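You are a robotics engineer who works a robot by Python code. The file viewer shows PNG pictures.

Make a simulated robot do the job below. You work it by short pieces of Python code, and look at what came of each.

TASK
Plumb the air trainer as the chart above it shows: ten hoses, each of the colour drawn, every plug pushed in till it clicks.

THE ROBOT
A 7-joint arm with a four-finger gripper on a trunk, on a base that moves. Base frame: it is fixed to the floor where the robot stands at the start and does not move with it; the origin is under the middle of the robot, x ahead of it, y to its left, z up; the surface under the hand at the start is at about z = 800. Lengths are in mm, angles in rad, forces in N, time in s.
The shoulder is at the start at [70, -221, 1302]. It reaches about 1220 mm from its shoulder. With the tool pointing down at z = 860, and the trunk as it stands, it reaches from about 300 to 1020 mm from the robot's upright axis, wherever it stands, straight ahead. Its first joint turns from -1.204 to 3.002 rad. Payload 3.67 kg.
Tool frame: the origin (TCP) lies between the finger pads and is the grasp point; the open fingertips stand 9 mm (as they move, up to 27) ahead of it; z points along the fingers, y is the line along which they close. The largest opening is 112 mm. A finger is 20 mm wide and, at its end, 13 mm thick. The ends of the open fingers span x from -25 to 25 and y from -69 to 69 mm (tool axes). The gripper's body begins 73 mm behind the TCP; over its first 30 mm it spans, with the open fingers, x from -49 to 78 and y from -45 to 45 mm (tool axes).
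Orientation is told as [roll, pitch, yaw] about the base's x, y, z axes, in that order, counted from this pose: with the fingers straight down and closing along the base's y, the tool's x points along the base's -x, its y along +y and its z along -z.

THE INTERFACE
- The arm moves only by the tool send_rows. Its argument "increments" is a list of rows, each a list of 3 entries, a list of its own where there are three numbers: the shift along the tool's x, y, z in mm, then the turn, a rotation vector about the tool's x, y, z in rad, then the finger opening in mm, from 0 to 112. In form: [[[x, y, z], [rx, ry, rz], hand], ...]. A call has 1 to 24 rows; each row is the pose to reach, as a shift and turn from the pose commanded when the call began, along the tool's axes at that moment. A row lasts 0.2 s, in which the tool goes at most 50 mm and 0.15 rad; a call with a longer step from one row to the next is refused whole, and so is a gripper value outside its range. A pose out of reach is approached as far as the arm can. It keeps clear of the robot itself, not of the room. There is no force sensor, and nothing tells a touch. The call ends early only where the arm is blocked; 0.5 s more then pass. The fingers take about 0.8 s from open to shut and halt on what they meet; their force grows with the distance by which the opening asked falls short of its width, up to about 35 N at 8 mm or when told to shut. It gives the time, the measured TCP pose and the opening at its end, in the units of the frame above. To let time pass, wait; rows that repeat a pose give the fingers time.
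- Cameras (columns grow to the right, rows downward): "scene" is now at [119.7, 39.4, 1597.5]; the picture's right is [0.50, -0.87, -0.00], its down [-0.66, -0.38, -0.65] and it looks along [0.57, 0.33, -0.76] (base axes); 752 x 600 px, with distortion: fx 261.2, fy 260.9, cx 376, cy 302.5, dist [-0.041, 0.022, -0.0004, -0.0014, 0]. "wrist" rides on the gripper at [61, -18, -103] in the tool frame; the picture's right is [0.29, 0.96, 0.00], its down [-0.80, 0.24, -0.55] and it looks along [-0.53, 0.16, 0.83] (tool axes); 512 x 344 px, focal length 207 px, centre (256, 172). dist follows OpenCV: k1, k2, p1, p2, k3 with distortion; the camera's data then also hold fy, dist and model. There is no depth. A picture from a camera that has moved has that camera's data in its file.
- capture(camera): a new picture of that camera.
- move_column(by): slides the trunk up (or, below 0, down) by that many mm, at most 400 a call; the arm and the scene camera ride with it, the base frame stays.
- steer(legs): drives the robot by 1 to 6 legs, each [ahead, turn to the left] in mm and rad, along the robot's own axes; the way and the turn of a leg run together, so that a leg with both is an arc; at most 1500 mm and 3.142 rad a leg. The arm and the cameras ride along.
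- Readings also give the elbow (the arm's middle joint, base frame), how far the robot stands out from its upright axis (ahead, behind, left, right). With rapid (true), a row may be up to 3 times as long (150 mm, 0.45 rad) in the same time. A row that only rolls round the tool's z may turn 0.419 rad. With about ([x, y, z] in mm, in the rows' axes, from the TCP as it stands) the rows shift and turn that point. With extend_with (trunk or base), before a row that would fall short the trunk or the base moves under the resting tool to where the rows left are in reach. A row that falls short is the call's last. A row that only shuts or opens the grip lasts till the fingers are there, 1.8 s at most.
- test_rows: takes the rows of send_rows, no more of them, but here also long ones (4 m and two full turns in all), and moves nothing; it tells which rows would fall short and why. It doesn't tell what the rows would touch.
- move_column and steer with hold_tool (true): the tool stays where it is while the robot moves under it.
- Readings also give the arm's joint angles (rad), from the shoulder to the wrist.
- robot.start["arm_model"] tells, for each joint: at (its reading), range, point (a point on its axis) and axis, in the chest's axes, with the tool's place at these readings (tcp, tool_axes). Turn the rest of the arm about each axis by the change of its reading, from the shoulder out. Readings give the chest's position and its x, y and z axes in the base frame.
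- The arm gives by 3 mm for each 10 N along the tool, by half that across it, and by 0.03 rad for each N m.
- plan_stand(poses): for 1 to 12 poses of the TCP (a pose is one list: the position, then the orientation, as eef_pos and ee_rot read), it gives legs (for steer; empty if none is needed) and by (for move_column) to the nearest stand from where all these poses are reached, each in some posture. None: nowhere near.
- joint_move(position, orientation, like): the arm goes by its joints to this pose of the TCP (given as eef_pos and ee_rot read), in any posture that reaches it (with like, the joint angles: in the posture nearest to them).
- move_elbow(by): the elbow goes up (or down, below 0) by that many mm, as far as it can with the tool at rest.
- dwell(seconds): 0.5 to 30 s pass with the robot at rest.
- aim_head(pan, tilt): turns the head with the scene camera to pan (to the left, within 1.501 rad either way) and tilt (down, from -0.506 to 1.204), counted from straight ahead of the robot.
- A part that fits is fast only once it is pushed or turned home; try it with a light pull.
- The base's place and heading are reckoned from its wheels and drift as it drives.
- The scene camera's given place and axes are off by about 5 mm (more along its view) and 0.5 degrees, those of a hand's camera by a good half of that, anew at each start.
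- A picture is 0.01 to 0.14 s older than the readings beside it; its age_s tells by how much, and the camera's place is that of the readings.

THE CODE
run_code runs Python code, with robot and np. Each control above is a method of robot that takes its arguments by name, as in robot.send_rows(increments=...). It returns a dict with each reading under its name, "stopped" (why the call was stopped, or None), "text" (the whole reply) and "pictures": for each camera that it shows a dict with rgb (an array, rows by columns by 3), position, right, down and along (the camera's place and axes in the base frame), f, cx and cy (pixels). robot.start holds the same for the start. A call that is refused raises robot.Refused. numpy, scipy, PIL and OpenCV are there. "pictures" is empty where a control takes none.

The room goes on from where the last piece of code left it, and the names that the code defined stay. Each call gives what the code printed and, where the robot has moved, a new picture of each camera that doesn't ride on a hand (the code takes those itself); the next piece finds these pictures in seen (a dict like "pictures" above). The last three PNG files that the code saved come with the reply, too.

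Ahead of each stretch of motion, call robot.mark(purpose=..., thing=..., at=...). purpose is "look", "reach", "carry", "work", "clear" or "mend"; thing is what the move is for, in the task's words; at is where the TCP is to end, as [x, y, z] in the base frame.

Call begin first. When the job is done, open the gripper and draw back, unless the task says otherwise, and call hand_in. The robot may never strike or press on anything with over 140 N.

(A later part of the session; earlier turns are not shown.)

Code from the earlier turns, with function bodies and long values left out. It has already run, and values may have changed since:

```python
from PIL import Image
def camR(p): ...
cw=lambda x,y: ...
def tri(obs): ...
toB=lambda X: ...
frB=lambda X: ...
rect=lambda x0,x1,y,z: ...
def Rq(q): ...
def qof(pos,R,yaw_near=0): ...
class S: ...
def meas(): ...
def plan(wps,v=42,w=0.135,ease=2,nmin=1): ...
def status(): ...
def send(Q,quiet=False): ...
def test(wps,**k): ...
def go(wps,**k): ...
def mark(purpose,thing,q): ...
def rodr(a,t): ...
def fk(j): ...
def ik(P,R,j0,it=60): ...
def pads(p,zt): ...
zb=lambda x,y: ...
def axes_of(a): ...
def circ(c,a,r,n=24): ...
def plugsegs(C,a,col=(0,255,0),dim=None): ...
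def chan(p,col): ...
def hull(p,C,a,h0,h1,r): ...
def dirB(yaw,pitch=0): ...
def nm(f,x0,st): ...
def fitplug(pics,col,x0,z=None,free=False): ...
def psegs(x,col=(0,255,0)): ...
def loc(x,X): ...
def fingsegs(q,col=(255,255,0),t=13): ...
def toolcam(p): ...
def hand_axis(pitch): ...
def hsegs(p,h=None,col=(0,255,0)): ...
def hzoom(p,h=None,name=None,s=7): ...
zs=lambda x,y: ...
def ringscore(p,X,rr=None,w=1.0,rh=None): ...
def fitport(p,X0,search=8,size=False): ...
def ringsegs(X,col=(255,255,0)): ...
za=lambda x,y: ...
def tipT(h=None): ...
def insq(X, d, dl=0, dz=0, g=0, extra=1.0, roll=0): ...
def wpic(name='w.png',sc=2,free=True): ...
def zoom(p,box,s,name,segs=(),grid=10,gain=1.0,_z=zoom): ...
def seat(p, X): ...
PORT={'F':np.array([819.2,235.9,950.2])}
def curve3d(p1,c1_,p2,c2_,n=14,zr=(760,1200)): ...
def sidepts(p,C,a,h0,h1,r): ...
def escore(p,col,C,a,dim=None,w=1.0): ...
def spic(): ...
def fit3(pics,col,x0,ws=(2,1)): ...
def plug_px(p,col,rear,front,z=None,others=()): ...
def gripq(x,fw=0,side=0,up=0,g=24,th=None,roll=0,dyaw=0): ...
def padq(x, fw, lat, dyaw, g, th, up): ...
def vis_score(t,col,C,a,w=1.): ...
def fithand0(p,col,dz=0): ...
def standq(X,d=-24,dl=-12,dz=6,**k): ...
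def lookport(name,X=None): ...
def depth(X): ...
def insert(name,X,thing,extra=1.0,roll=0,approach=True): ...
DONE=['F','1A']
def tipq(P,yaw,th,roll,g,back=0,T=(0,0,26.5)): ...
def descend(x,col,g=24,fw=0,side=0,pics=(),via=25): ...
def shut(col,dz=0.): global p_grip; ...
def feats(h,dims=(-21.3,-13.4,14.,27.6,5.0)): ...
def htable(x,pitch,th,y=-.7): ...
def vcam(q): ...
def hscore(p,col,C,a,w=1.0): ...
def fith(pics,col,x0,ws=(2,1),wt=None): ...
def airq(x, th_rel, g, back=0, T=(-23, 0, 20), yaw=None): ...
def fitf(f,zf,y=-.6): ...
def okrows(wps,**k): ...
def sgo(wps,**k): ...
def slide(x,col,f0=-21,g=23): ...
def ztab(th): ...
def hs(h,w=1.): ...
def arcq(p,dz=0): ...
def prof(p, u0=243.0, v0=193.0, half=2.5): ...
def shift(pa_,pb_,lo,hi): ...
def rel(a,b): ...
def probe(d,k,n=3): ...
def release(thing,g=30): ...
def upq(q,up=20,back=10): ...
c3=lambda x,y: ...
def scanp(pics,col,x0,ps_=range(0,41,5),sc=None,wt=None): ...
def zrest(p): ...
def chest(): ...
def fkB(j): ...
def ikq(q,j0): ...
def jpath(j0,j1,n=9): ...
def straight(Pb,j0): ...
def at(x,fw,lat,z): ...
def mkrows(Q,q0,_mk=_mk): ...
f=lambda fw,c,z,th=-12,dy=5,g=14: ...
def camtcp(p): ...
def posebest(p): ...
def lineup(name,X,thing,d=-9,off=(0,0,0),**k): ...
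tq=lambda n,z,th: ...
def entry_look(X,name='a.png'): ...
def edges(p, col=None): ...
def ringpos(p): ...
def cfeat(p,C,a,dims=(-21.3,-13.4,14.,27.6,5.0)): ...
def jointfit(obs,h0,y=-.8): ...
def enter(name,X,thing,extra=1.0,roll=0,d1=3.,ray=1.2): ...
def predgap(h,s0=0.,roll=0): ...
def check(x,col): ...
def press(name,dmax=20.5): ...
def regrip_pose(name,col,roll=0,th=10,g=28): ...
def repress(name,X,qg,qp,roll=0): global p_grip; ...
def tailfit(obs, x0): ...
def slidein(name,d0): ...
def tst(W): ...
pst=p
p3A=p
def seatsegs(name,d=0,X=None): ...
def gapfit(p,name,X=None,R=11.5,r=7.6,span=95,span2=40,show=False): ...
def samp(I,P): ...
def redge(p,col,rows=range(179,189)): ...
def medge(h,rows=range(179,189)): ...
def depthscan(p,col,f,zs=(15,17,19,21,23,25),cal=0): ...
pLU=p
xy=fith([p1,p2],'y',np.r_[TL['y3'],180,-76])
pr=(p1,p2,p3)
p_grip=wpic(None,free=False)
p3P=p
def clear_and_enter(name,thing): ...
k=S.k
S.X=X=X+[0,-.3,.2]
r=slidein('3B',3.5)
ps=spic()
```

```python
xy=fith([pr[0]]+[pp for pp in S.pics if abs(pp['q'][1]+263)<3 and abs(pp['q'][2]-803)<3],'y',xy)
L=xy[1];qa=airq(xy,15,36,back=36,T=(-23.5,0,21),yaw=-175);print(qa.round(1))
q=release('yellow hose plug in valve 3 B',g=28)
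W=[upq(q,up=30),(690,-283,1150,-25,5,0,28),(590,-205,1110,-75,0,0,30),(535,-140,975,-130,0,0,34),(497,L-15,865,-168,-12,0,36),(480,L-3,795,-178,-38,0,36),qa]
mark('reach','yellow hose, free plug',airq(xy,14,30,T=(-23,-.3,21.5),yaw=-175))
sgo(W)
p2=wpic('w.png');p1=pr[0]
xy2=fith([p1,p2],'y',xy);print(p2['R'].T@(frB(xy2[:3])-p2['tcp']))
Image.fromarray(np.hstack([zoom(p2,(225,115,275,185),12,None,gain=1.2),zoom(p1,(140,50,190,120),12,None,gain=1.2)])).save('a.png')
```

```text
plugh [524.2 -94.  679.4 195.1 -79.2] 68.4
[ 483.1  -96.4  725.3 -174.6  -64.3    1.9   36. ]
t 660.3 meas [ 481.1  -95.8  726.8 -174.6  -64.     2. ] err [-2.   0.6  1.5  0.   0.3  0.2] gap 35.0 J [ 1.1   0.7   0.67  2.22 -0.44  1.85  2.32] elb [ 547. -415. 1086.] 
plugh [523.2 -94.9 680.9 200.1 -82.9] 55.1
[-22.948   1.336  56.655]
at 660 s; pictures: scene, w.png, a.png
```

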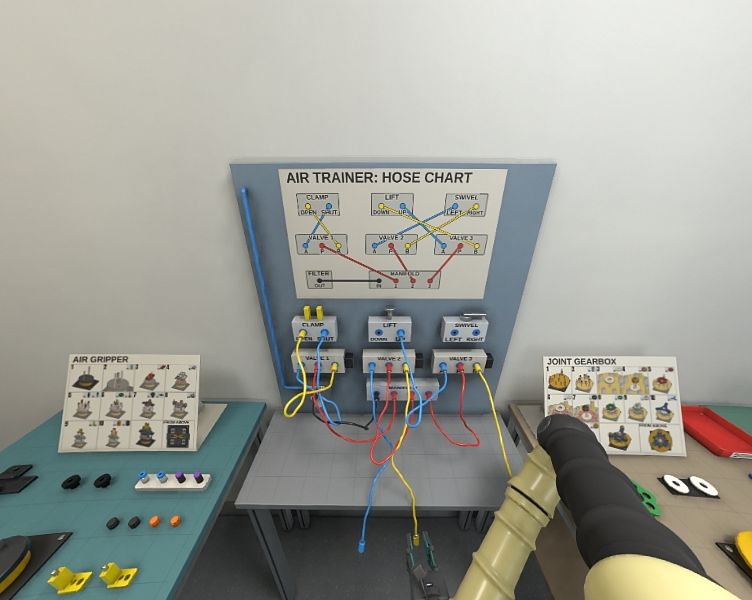

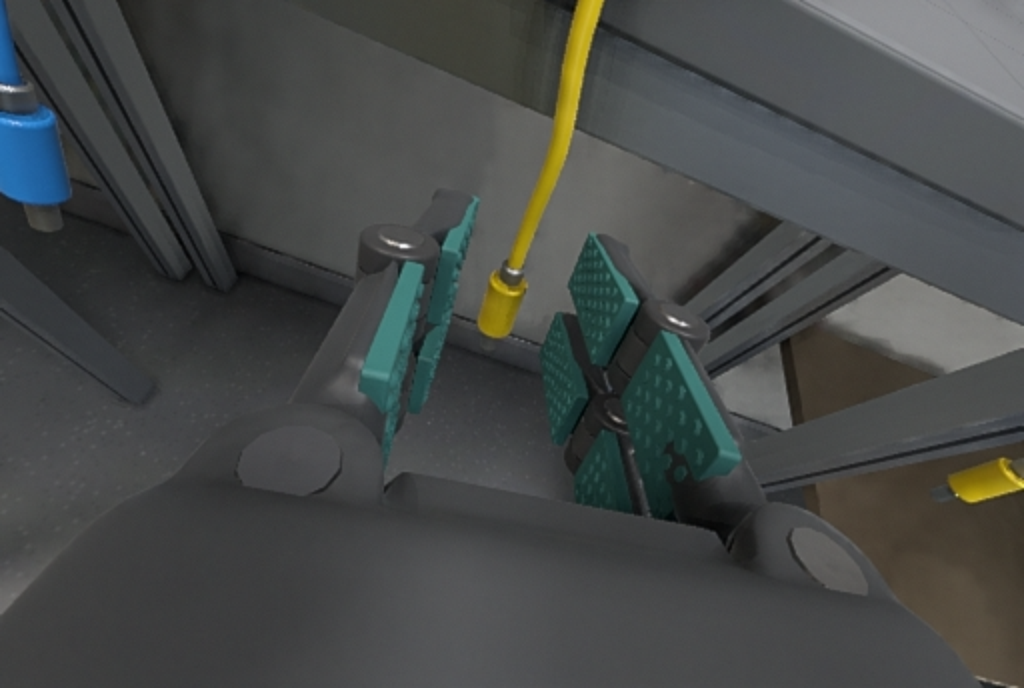

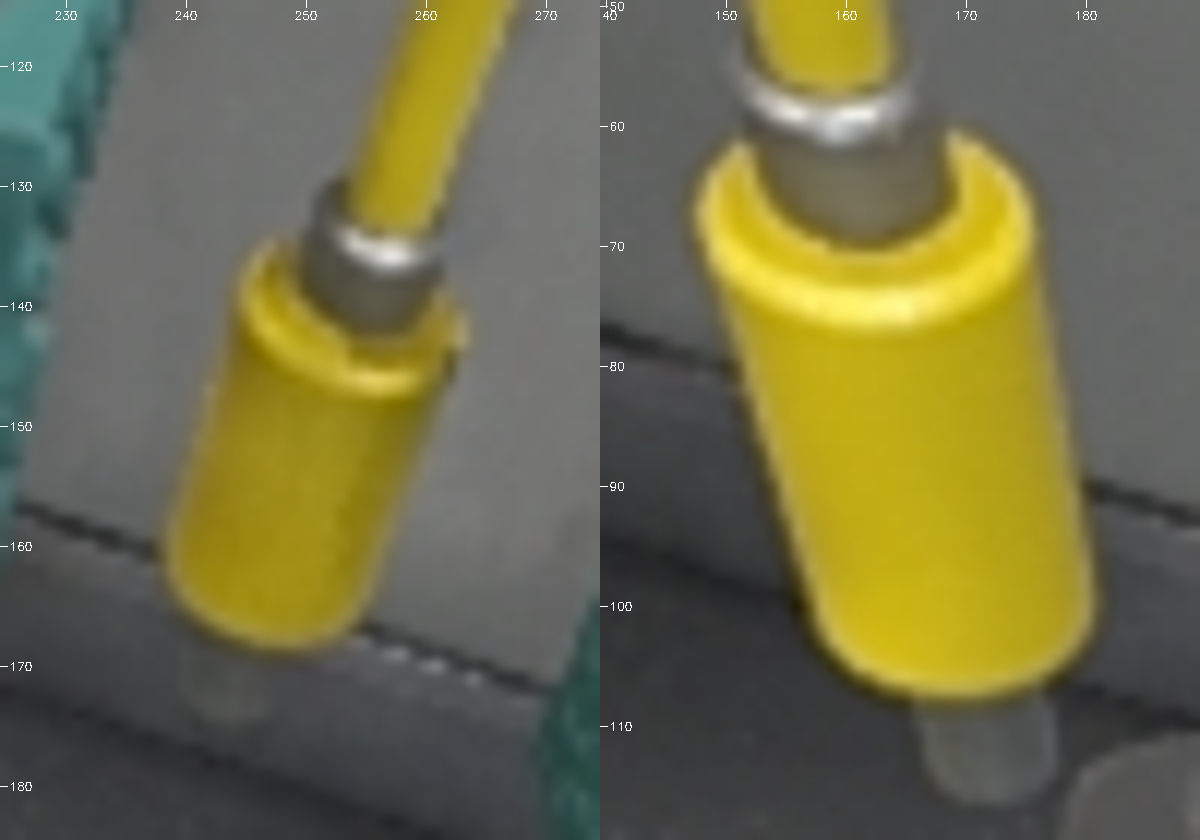

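```python
f1=[57.3,70.4,75.5,108.0,116.5];f2=[134.2,142.8,146.3,168.8,174.6]
xf=tailfit([(p1,f1),(p2,f2)],xy2)
qg=airq(xf,13,30,T=(-23.3,-.3,21.5),yaw=-175);print(qg.round(1))
sgo([qg],v=20)
p3=wpic('w.png');xg=fith([p1,p2,p3],'y',xf);print(p3['R'].T@(frB(xg[:3])-p3['tcp']),p3['R'].T@dirB(xg[3],xg[4]))
zoom(p3,(220,140,280,215),11,'a.png',gain=1.3);
```

```text
in tool [-20.9  55.3  12.5] [ 0.6 -0.4 -1.  -0.7  0.1  1.1 -0.   0.1 -0.1  0.7] -> [ 522.8  -94.8  683.3 -167.   -76.5]
[ 513.8  -95.   713.7 -174.6  -63.6    1.8   30. ]
t 661.9 meas [ 513.3  -94.9  713.2 -174.5  -63.6    1.9] err [-0.5  0.1 -0.5  0.   0.   0.1] gap 29.9 J [ 1.12  0.71  0.68  2.17 -0.41  1.77  2.33] elb [ 551. -414. 1096.] 
plugh [ 523.2  -95.   680.9 -153.9  -83.4] 49.1
[-24.923   0.111  23.015] [-0.939  0.008  0.345]
at 662 s; pictures: scene, w.png, a.png
```

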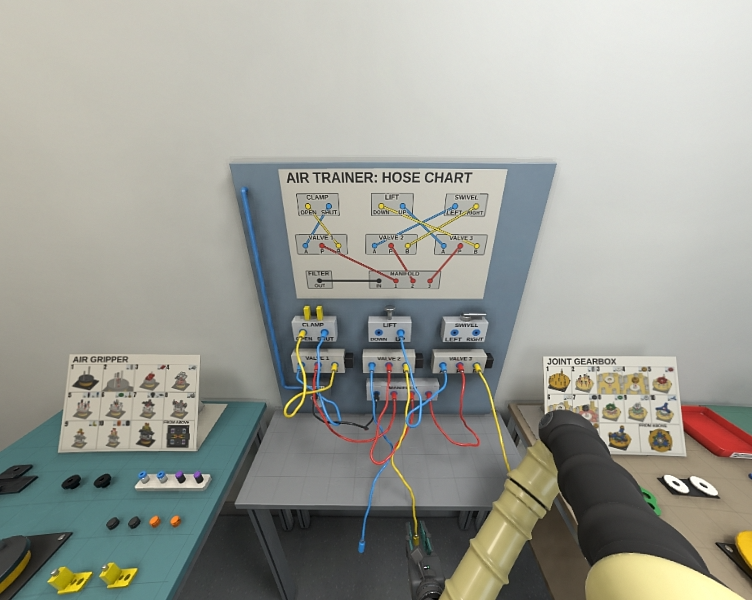

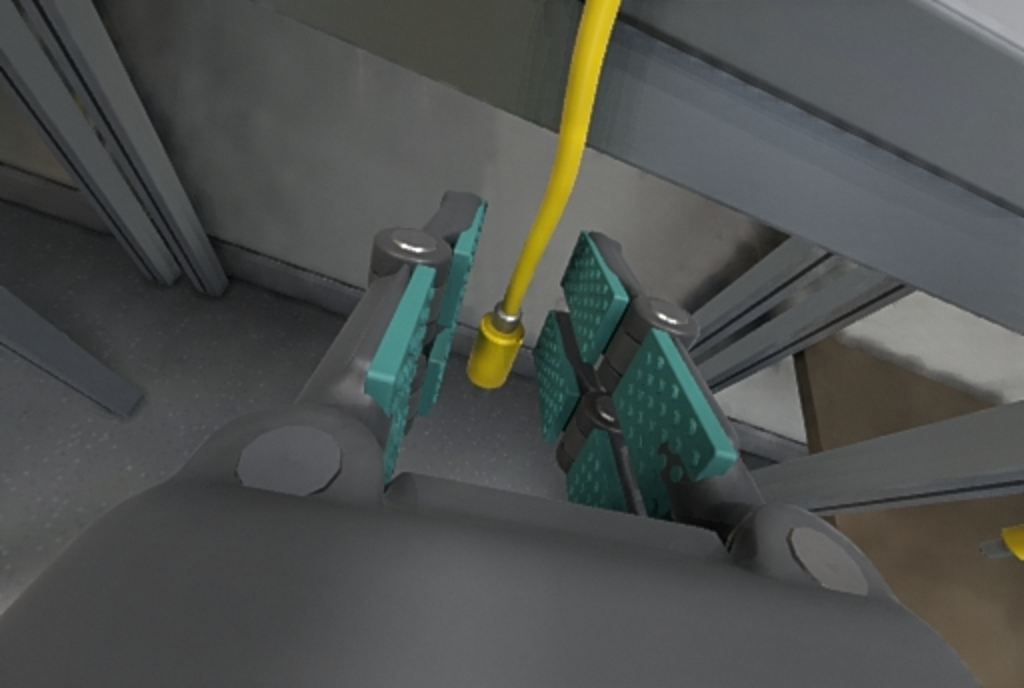

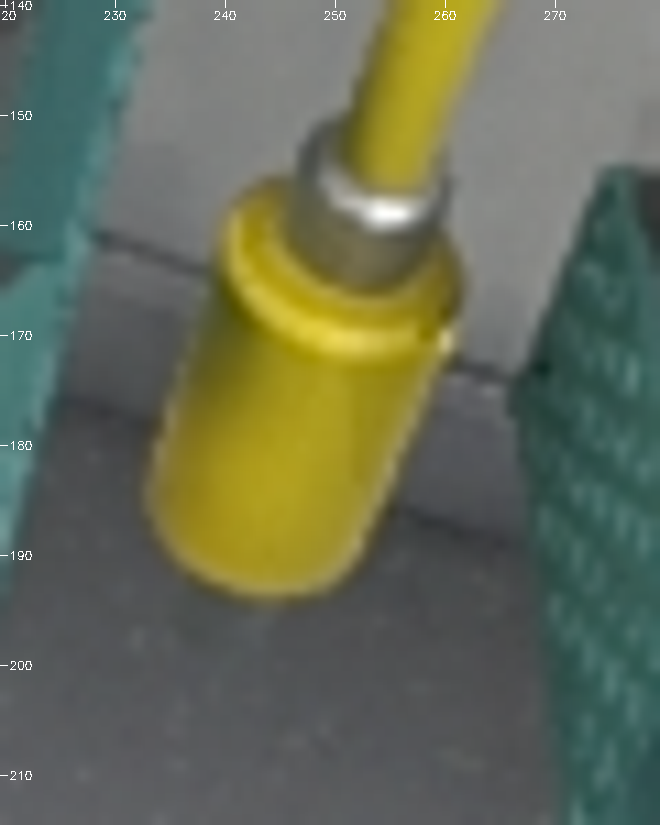

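```python
f3=[157.0,166.5,170.7,194.2,198.8]
xf=tailfit([(p1,f1),(p2,f2),(p3,f3)],xg);xf2=tailfit([(p2,f2),(p3,f3)],xg)
py=(p1,p2,p3)
send([np.r_[S.q,0]]);p_grip=wpic(None,free=False);S.col='y'
zoom(p_grip,(220,140,280,215),11,'a.png',gain=1.5);print(redge(p_grip,'y').round(1))
```

```text
in tool [-24.5  24.7  12. ] [ 0.9 -0.3 -1.1 -0.8  0.1  0.9 -0.3 -0.2 -0.4  0.6  1.1 -0.4 -0.2 -0.5  0.8] -> [ 524.8  -94.8  680.6 -165.5  -75.4]
in tool [-23.5  23.5  12.6] [ 0.6 -0.5 -0.5 -0.6  0.3  1.1 -0.4 -0.2 -0.6  0.7] -> [ 524.2  -94.8  682.  -165.   -76. ]
t 662.7 meas [ 513.5  -95.1  713.  -174.5  -63.6    1.9] err [-0.4 -0.1 -0.7  0.   0.   0.1] gap 15.6 J [ 1.12  0.71  0.68  2.17 -0.41  1.77  2.33] elb [ 551. -414. 1096.] 
[255.2 254.7 254.3 253.8 253.4 253.  252.6 252.2 251.8 251.3]
at 663 s; pictures: scene, a.png
```

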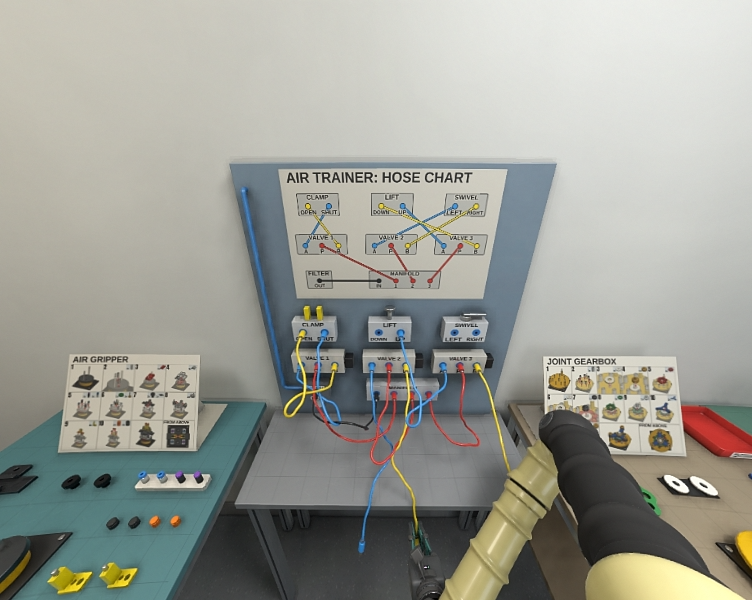

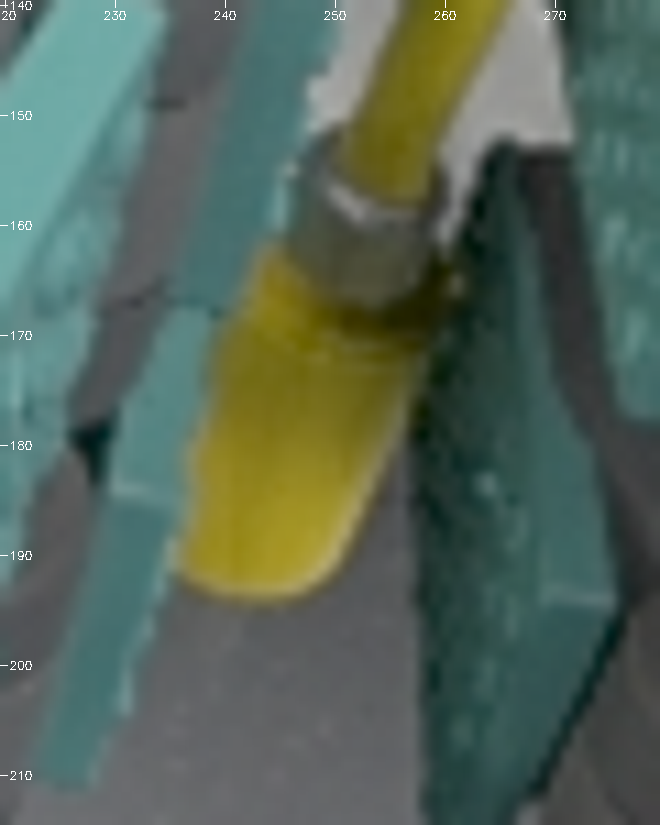

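```python
fg=np.array([158.2,167.6,171.8,194.5,199.0]);fitf(fg,lambda x,p_:22.8,y=-.6)
X=PORT['S_RIGHT']+[2.3,0,0];qs=standq(X,dl=-9,dz=4,extra=.5,roll=0)
W=[(498,-96,745,-174,-58,1,0),(487,-105,810,-174,-35,0,0),(503,-140,885,-160,-11,0,0),(545,-195,990,-115,2,0,0),(585,-250,1090,-65,10,0,0),(630,-283,1175,-22,14,0,0),(690,-288,1214,-3,15,0,0),qs]
print(qs.round(1))
mark('carry','yellow hose plug to swivel RIGHT',qs)
sgo(W,v=38)
p,X2,X3=lookport('S_RIGHT',X)
```

```text
hand [-23.7  -0.6  22.8  13.6] [ 0.9 -0.6 -0.3 -0.5  0.5] tip [-50.9  -0.6  29.4]
[ 744.4 -286.4 1219.9    0.3   14.1    0.     0. ]
t 670.3 meas [ 744.8 -286.4 1219.2    0.7   13.9   -0.1] err [ 0.4  0.  -0.7  0.4 -0.2 -0.1] gap 15.6 J [ 2.57  1.27  0.7   2.04  1.65  1.4  -2.23] elb [ 366. -640. 1439.] 
S_RIGHT prior [ 824.9 -277.7 1199.8] on face [ 824.9 -277.8 1200.4] on row [ 825.8 -277.6 1199.8] score 107
hand shift [ 1.  -0.3 -2.4] 35
at 670 s; pictures: scene, w.png, a.png
```

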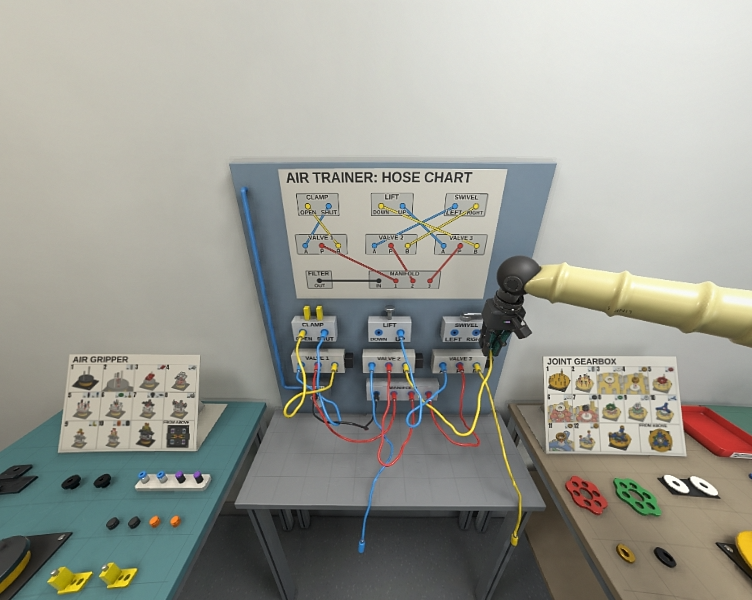

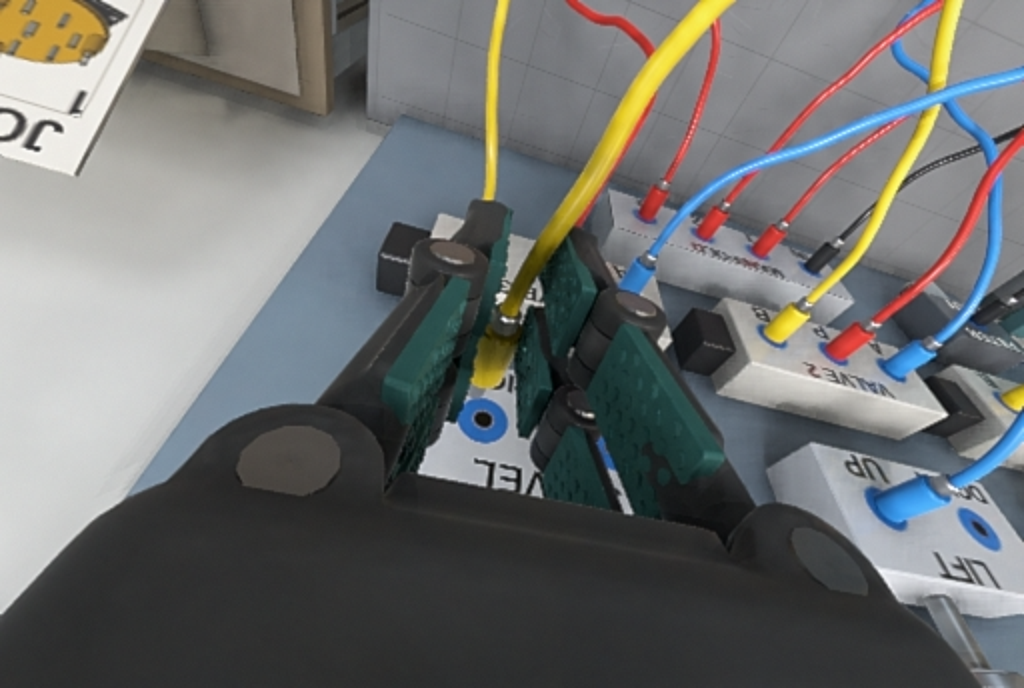

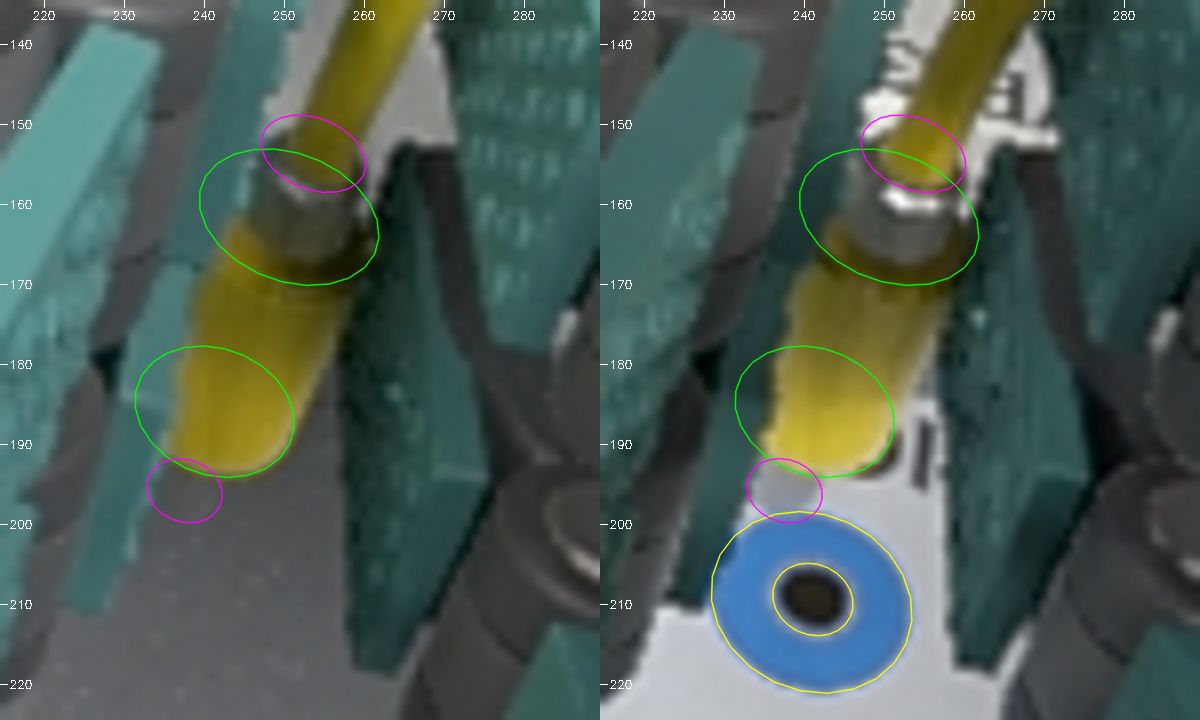

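```python
pSR=p
X=np.array([825.7,-277.6,1199.9])
enter('S_RIGHT',X,'yellow hose plug into swivel RIGHT',extra=1.0,roll=0,d1=3.,ray=1.0);
```

```text
ring on axis at depth 8.9 miss px [1.3 0.5] score 32 seat (np.float64(3.8), np.float64(40.4)) arm depth [ 2.6  2.3 -0.1] cam [2.3 1.3 0.7] tilt err -0.13
at 672 s; pictures: scene, a.png
```

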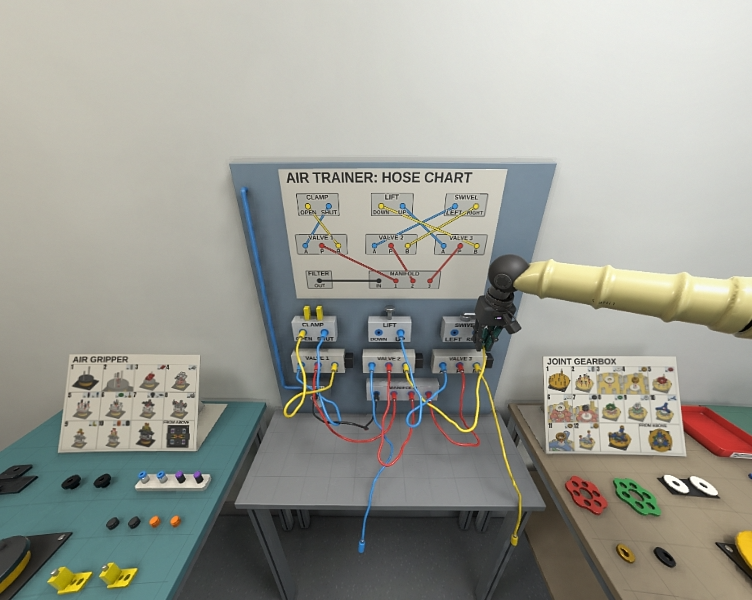

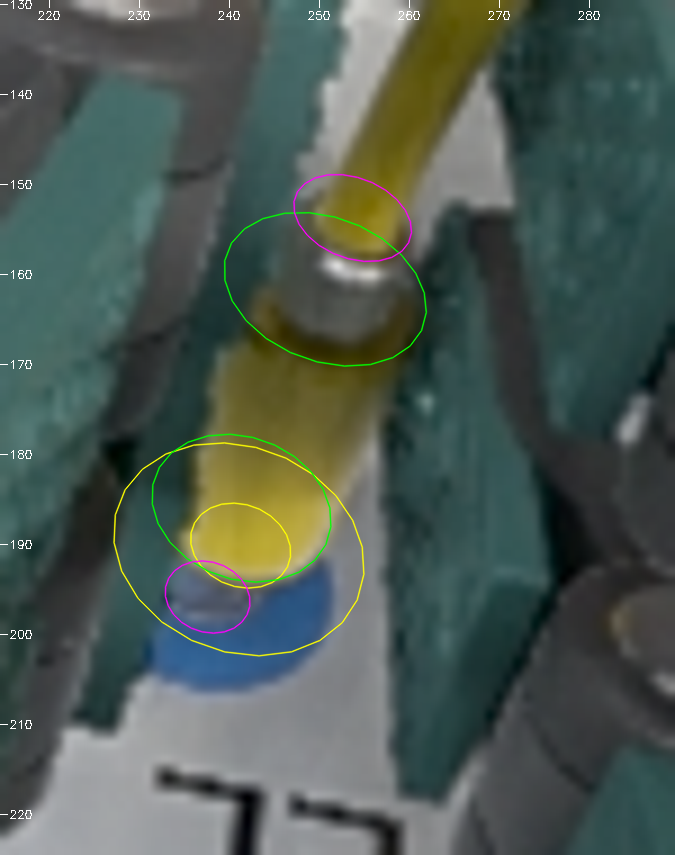

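```python
S.X=X=X+[0,.5,0]
r=slidein('S_RIGHT',3.2);print(r,[gapfit(pp,'S_RIGHT') for pp in S.pics[-2:]])
```

```text
seat 3.8 -> 6.4 arm [ 5.3  0.6 -0.6] tilt err -0.3
pressed: tip at [13.5 -0.8 -0.1] seat 13.5 edges [ 8.08 13.06  4.98] tilt err -0.8
more: tip at [13.3 -0.8 -0.8] edges [ 8.01 12.83  4.83] tilt err -1.3
pulled to 11.7 : tip at [13.3  0.7 -0.1] edges [ 8.   13.46  5.45] moved px 0.62
HOLDS port est [ 826.5 -277.1 1199.6]
True [(np.float64(0.13), array([-0.4,  0.3]), np.float64(0.15)), (np.float64(0.63), array([1.4, 0.6]), np.float64(0.15))]
at 676 s; pictures: scene, a.png
```

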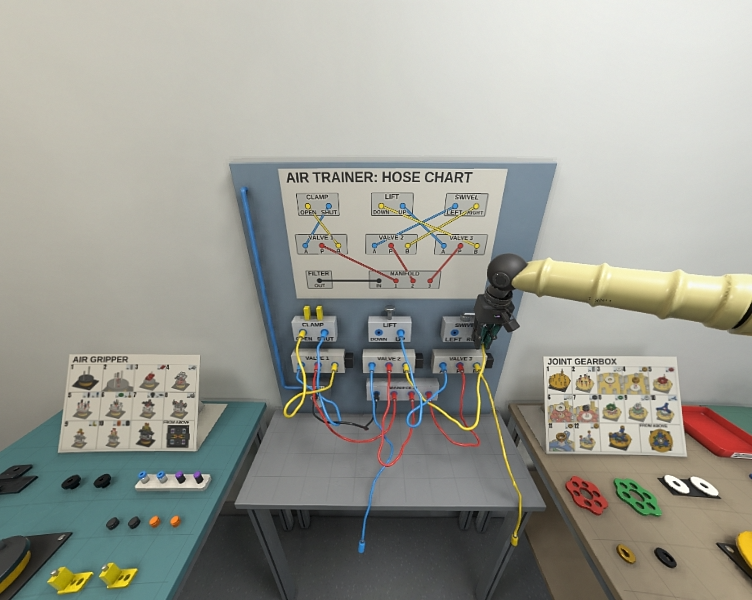

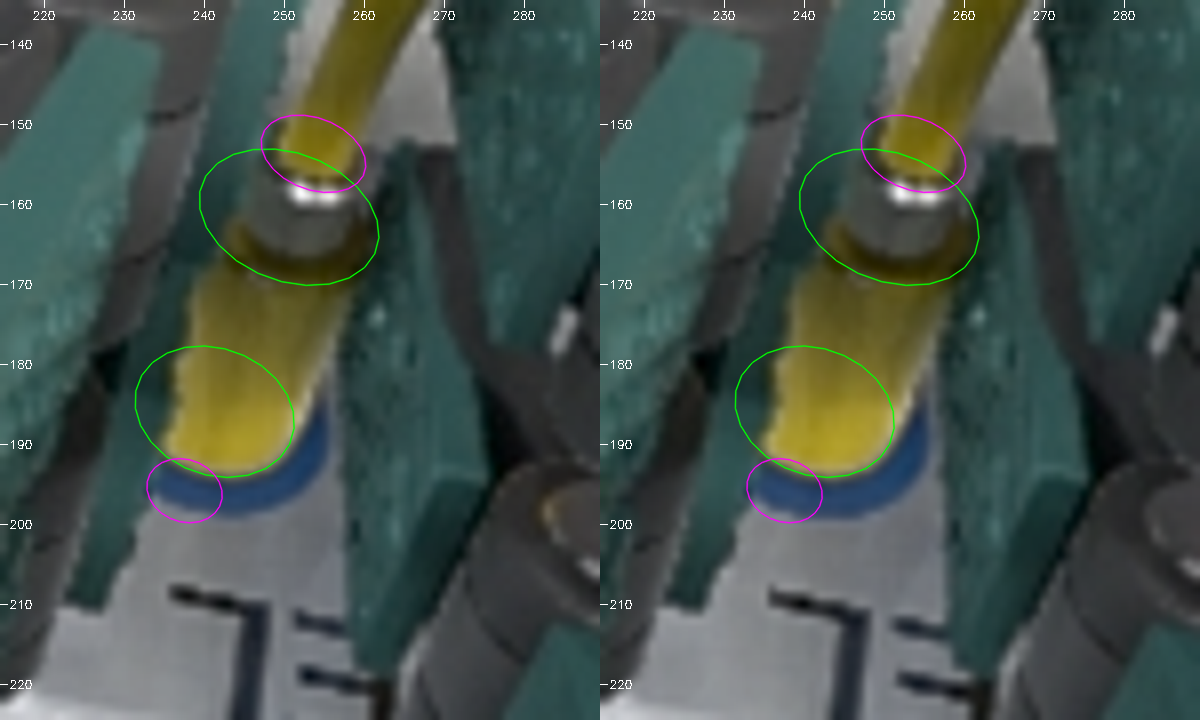

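```python
DONE.append('S_RIGHT')
ps=spic()
Xp,e=tri([(py[1],np.array(cw(30,156))),(ps,np.array((361.5,546.)))]);xb=np.r_[toB(Xp),180,-78];print(xb.round(1),e)
L=xb[1]
q=release('yellow hose plug in swivel RIGHT',g=28)
W=[upq(q,up=30),(690,-270,1268,-22,9,0,28),(590,-150,1172,-72,2,0,30),(530,-10,1000,-130,0,0,34),(497,L-20,865,-168,-12,0,36),(478,L,790,-178,-38,0,36)]
mark('reach','blue hose, free plug',airq(xb,14,30,T=(-23,-.3,21.5),yaw=-175))
sgo(W)
p1=wpic('w.png')
```

```text
[497.5  60.  702.  180.  -78. ] [array([-0.7,  0.6]), array([ 0.1, -0.3])]
t 683.7 meas [ 477.8   59.5  788.6 -177.9  -37.9   -0.2] err [-0.2 -0.5 -1.4  0.1  0.1 -0.2] gap 35.4 J [1.52 0.29 0.68 2.31 0.45 1.55 2.61] elb [ 641. -191. 1243.]
at 684 s; pictures: scene, w.png
```

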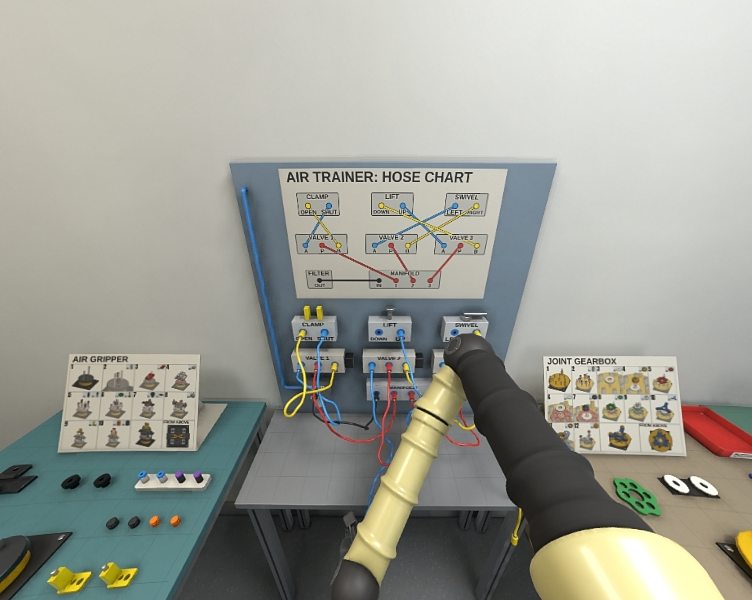

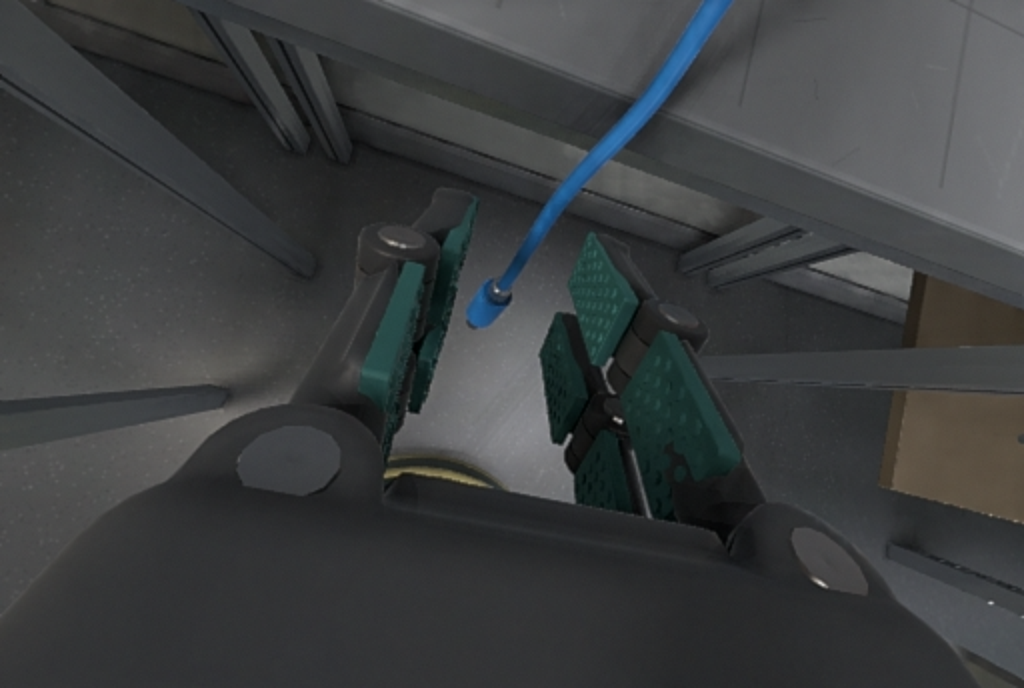

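```python
Xp,e=tri([(py[1],np.array(cw(30,156))),(p1,np.array(cw(488,306)))]);print(toB(Xp).round(1),e)
xb=fith([p1,ps],'b',np.r_[toB(Xp),165,-72],wt=[1,.3])
qa=airq(xb,15,36,back=36,T=(-23.5,0,21),yaw=-178);print(qa.round(1))
sgo([qa],v=34)
p2=wpic('w.png')
xb2=fith([p1,p2],'b',xb);print(p2['R'].T@(frB(xb2[:3])-p2['tcp']),p2['R'].T@dirB(xb2[3],xb2[4]))
Image.fromarray(np.hstack([zoom(p2,(225,115,275,185),12,None,gain=1.4),zoom(p1,(227,133,262,168),24,None,gain=1.4)])).save('a.png')
```

```text
[498.5  61.5 700.9] [array([-0.7,  0.3]), array([ 0.2, -0.3])]
plugh [500.1  61.9 695.6 159.6 -72.7] 43.7
[ 463.5   56.4  744.9 -179.8  -58.8   -6.3   36. ]
t 685.1 meas [ 461.5   55.7  744.5 -180.1  -58.6   -6.4] err [-1.9 -0.7 -0.4 -0.3  0.3 -0.1] gap 35.4 J [1.3  0.19 0.59 2.19 0.14 1.94 2.8 ] elb [ 615. -149. 1139.] 
plugh [499.7  61.9 699.3 157.2 -73.4] 32.4
[-20.025  -0.653  55.58 ] [-0.961 -0.005  0.275]
at 685 s; pictures: scene, w.png, a.png
```

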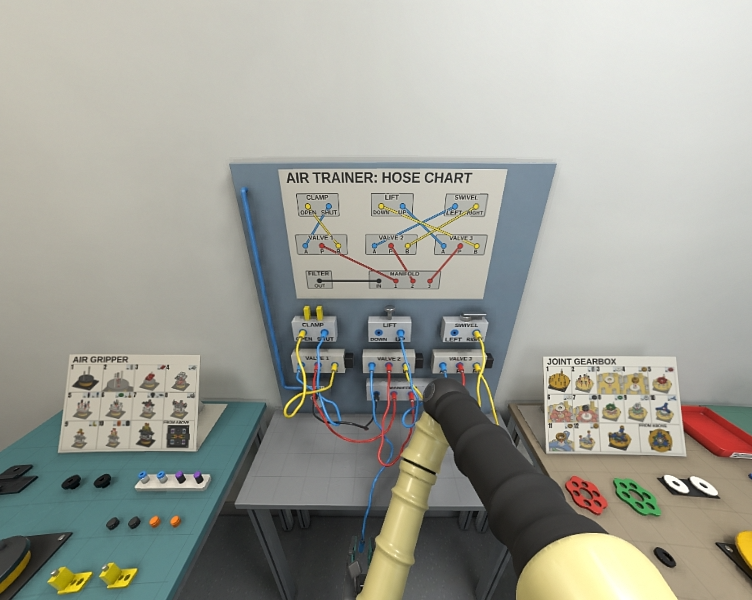

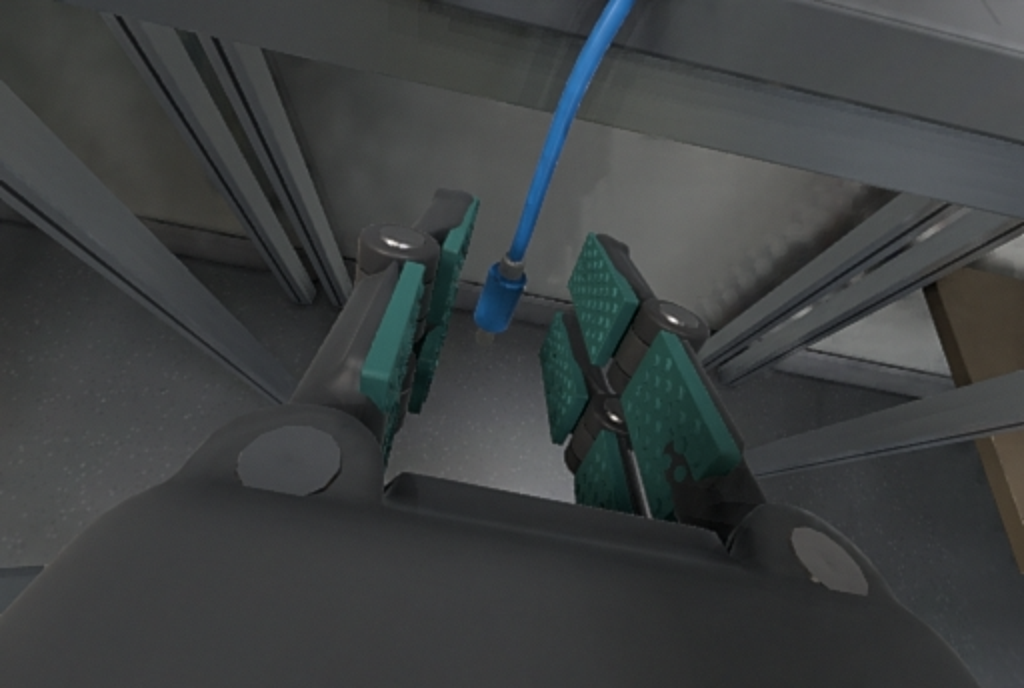

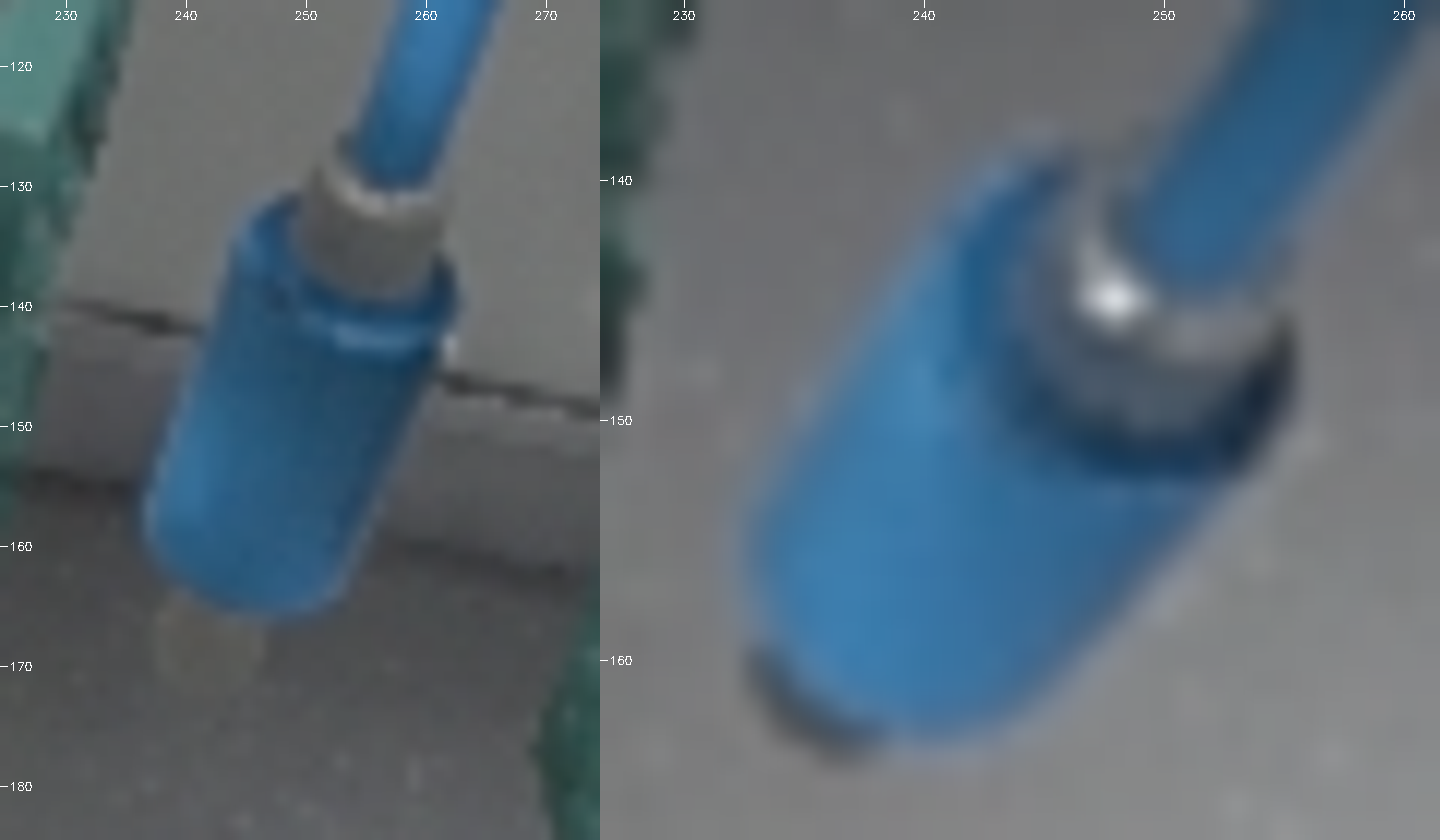

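```python
f1=[145.3,150.6,153,163.8,164.6];f2=[130.3,139.4,142.8,166.2,172.4]
xf=tailfit([(p1,f1),(p2,f2)],xb2)
qg=airq(xf,13,30,T=(-23.3,-.3,21.5),yaw=-177);print(qg.round(1))
sgo([qg],v=20)
p3=wpic('w.png');xg=fith([p1,p2,p3],'b',xf);print(p3['R'].T@(frB(xg[:3])-p3['tcp']),p3['R'].T@dirB(xg[3],xg[4]))
zoom(p3,(220,140,280,215),11,'a.png',gain=1.5);
```

```text
in tool [-17.5  54.   11.9] [ 0.6 -1.1  0.5 -0.3  0.3  0.8 -0.5 -0.3 -0.4  0.4] -> [499.7  61.6 702.3 161.9 -69.6]
[ 494.    57.5  733.2 -179.4  -57.7   -6.8   30. ]
t 686.0 meas [ 492.4   57.3  731.7 -179.2  -57.6   -6.4] err [-1.6 -0.2 -1.5  0.2  0.1  0.4] gap 30.1 J [1.31 0.26 0.62 2.15 0.09 1.85 2.72] elb [ 621. -183. 1136.] 
plugh [499.5  62.  699.3 158.3 -73.4] 28.5
[-24.935  -0.323  23.353] [-0.956  0.002  0.292]
at 686 s; pictures: scene, w.png, a.png
```

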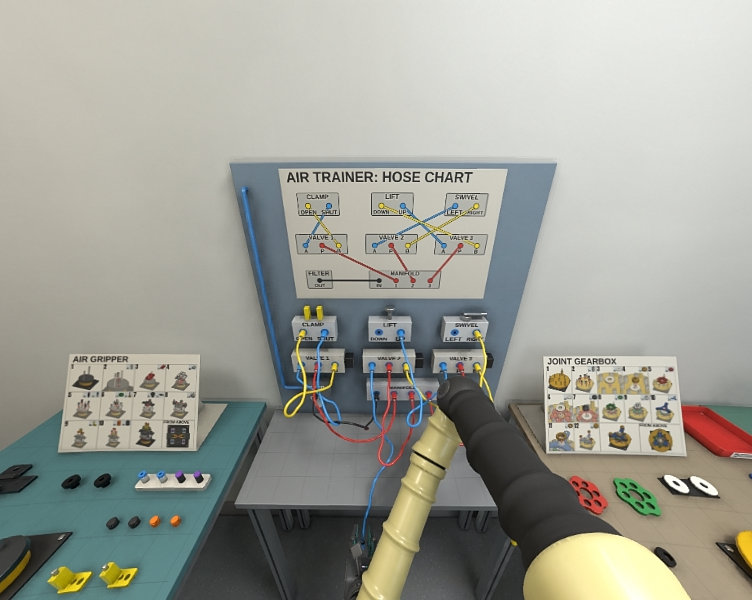

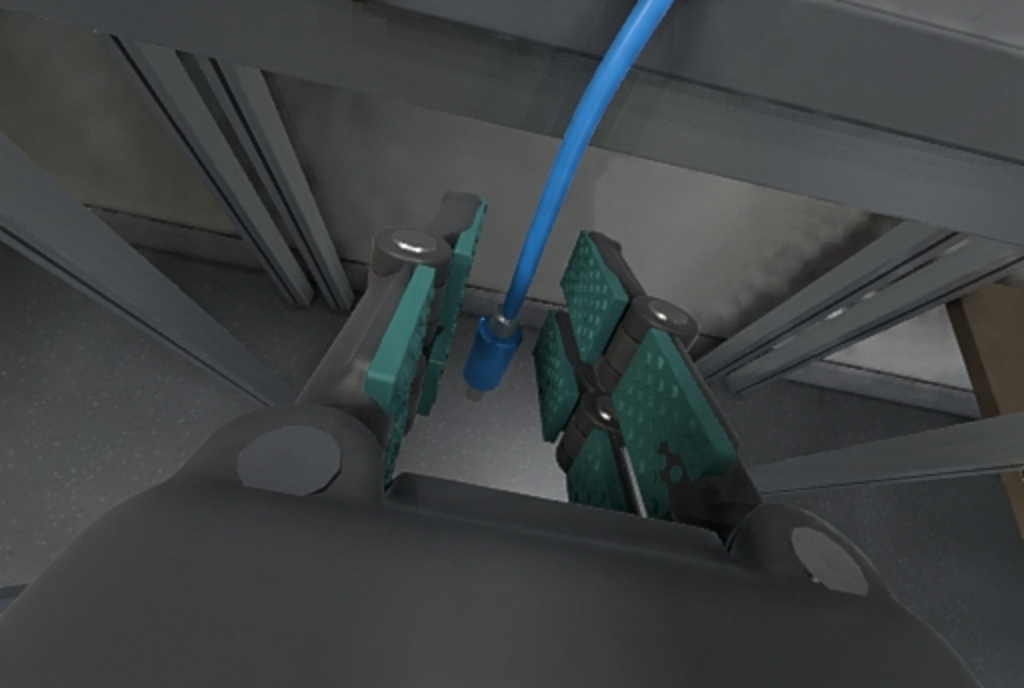

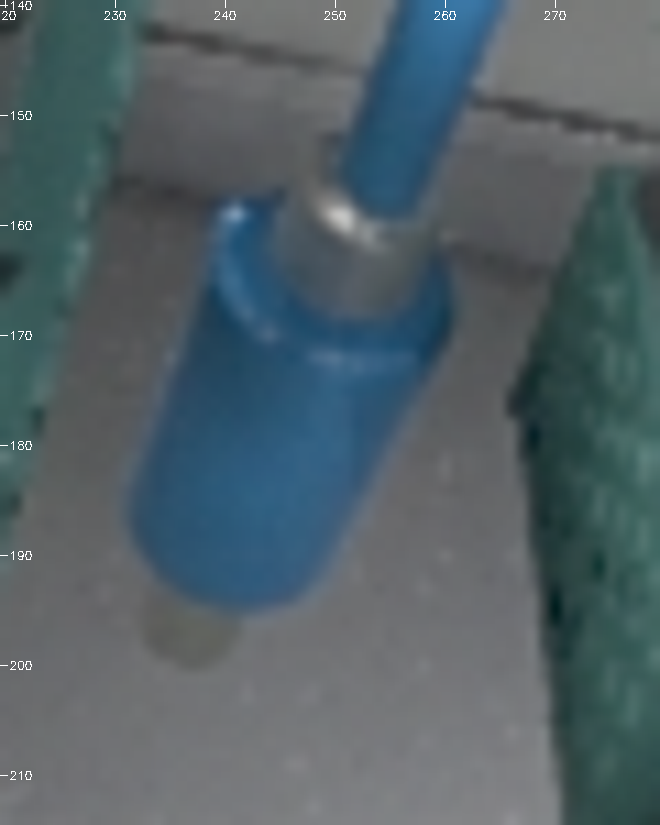

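```python
f3=[159.6,168.6,172.5,195.4,200.5]
xf=tailfit([(p1,f1),(p2,f2),(p3,f3)],xg);xf2=tailfit([(p2,f2),(p3,f3)],xg)
pb=(p1,p2,p3)
send([np.r_[S.q,0]]);p_grip=wpic(None,free=False);S.col='b'
zoom(p_grip,(220,140,280,215),11,'a.png',gain=1.7);print(redge(p_grip,'b').round(1))
```

```text
in tool [-22.9  21.7  13.3] [ 1.2 -0.5  1.1  0.2  0.7  1.6  0.3  0.5  0.2  1.  -0.6 -1.6 -1.  -1.  -0.5] -> [499.2  61.7 701.9 162.5 -69.9]
in tool [-18.4  14.7  15.9] [ 0.5 -0.6 -0.1 -0.2  0.3  0.3 -0.6  0.3  0.1 -0. ] -> [495.7  60.8 709.4 159.7 -72.3]
t 686.7 meas [ 492.6   56.7  731.6 -179.3  -57.6   -6.7] err [-1.4 -0.8 -1.6  0.1  0.1  0.1] gap 15.6 J [1.31 0.26 0.62 2.15 0.09 1.84 2.73] elb [ 616. -184. 1138.] 
[255.8 254.8 254.4 254.  253.6 253.2 252.7 252.4 252.1 251.7]
at 687 s; pictures: scene, a.png
```

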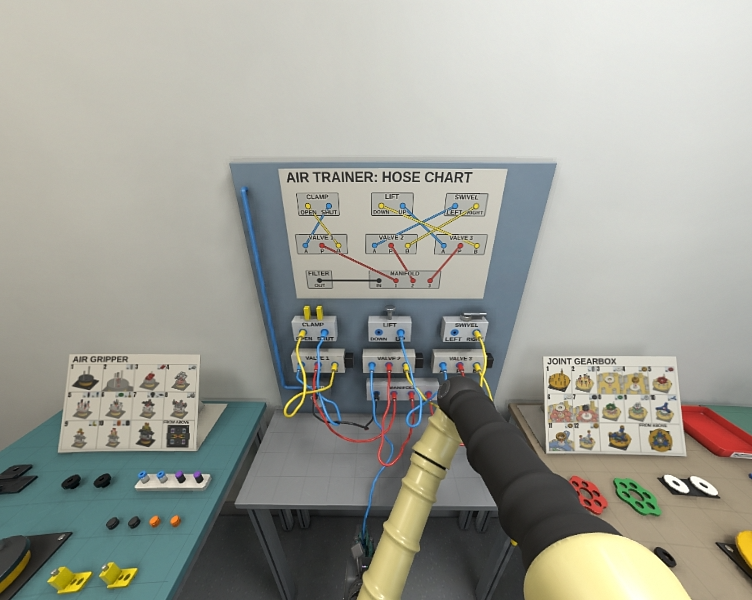

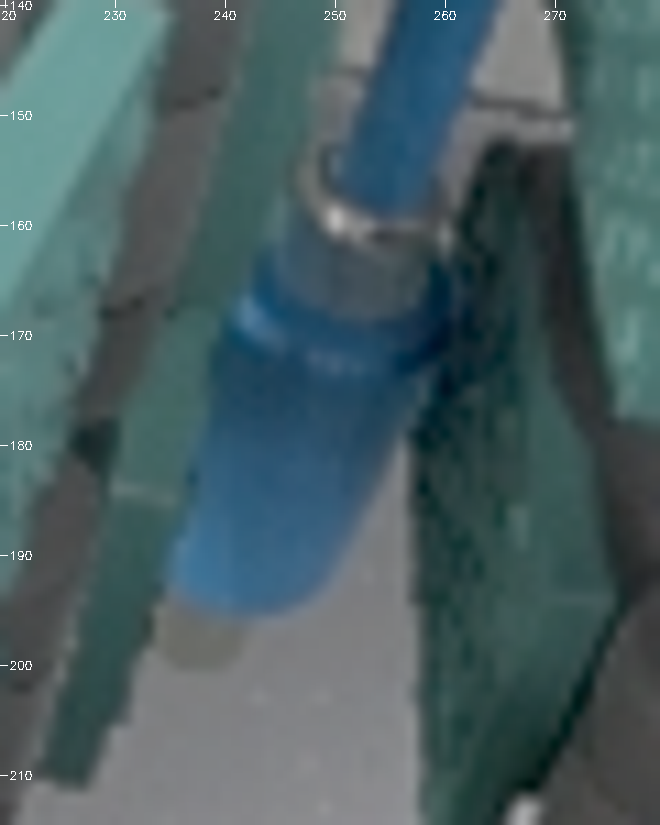

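```python
fg=np.array([159.4,168.7,172.8,195.6,200.6]);fitf(fg,lambda x,p_:22.3,y=-.6)
X=PORT['S_LEFT']+[3,0,0];qs=standq(X,dl=-9,dz=4,extra=.5,roll=0)
W=[(488,62,765,-177,-50,-4,0),(488,72,822,-174,-31,0,0),(505,82,900,-160,-9,0,0),(545,75,1005,-122,3,0,0),(580,20,1115,-80,10,0,0),(625,-85,1200,-38,14,0,0)]
mark('carry','blue hose plug to swivel LEFT',qs)
sgo(W,v=38)
ps=spic();zoom(ps,(280,290,500,490),5,'s.png',gain=1.25);pw=wpic('w.png')
```

```text
hand [-24.5  -0.6  22.3  12.9] [ 0.8 -0.6 -0.2 -0.3  0.3] tip [-51.8  -0.6  28.5]
t 692.7 meas [ 625.6  -85.9 1198.3  -37.9   14.2   -0.1] err [ 0.6 -0.9 -1.7  0.1  0.2 -0.1] gap 15.6 J [ 2.34  0.91  0.94  2.26  1.72  1.44 -1.02] elb [ 478. -510. 1525.]
at 693 s; pictures: scene, s.png, w.png
```

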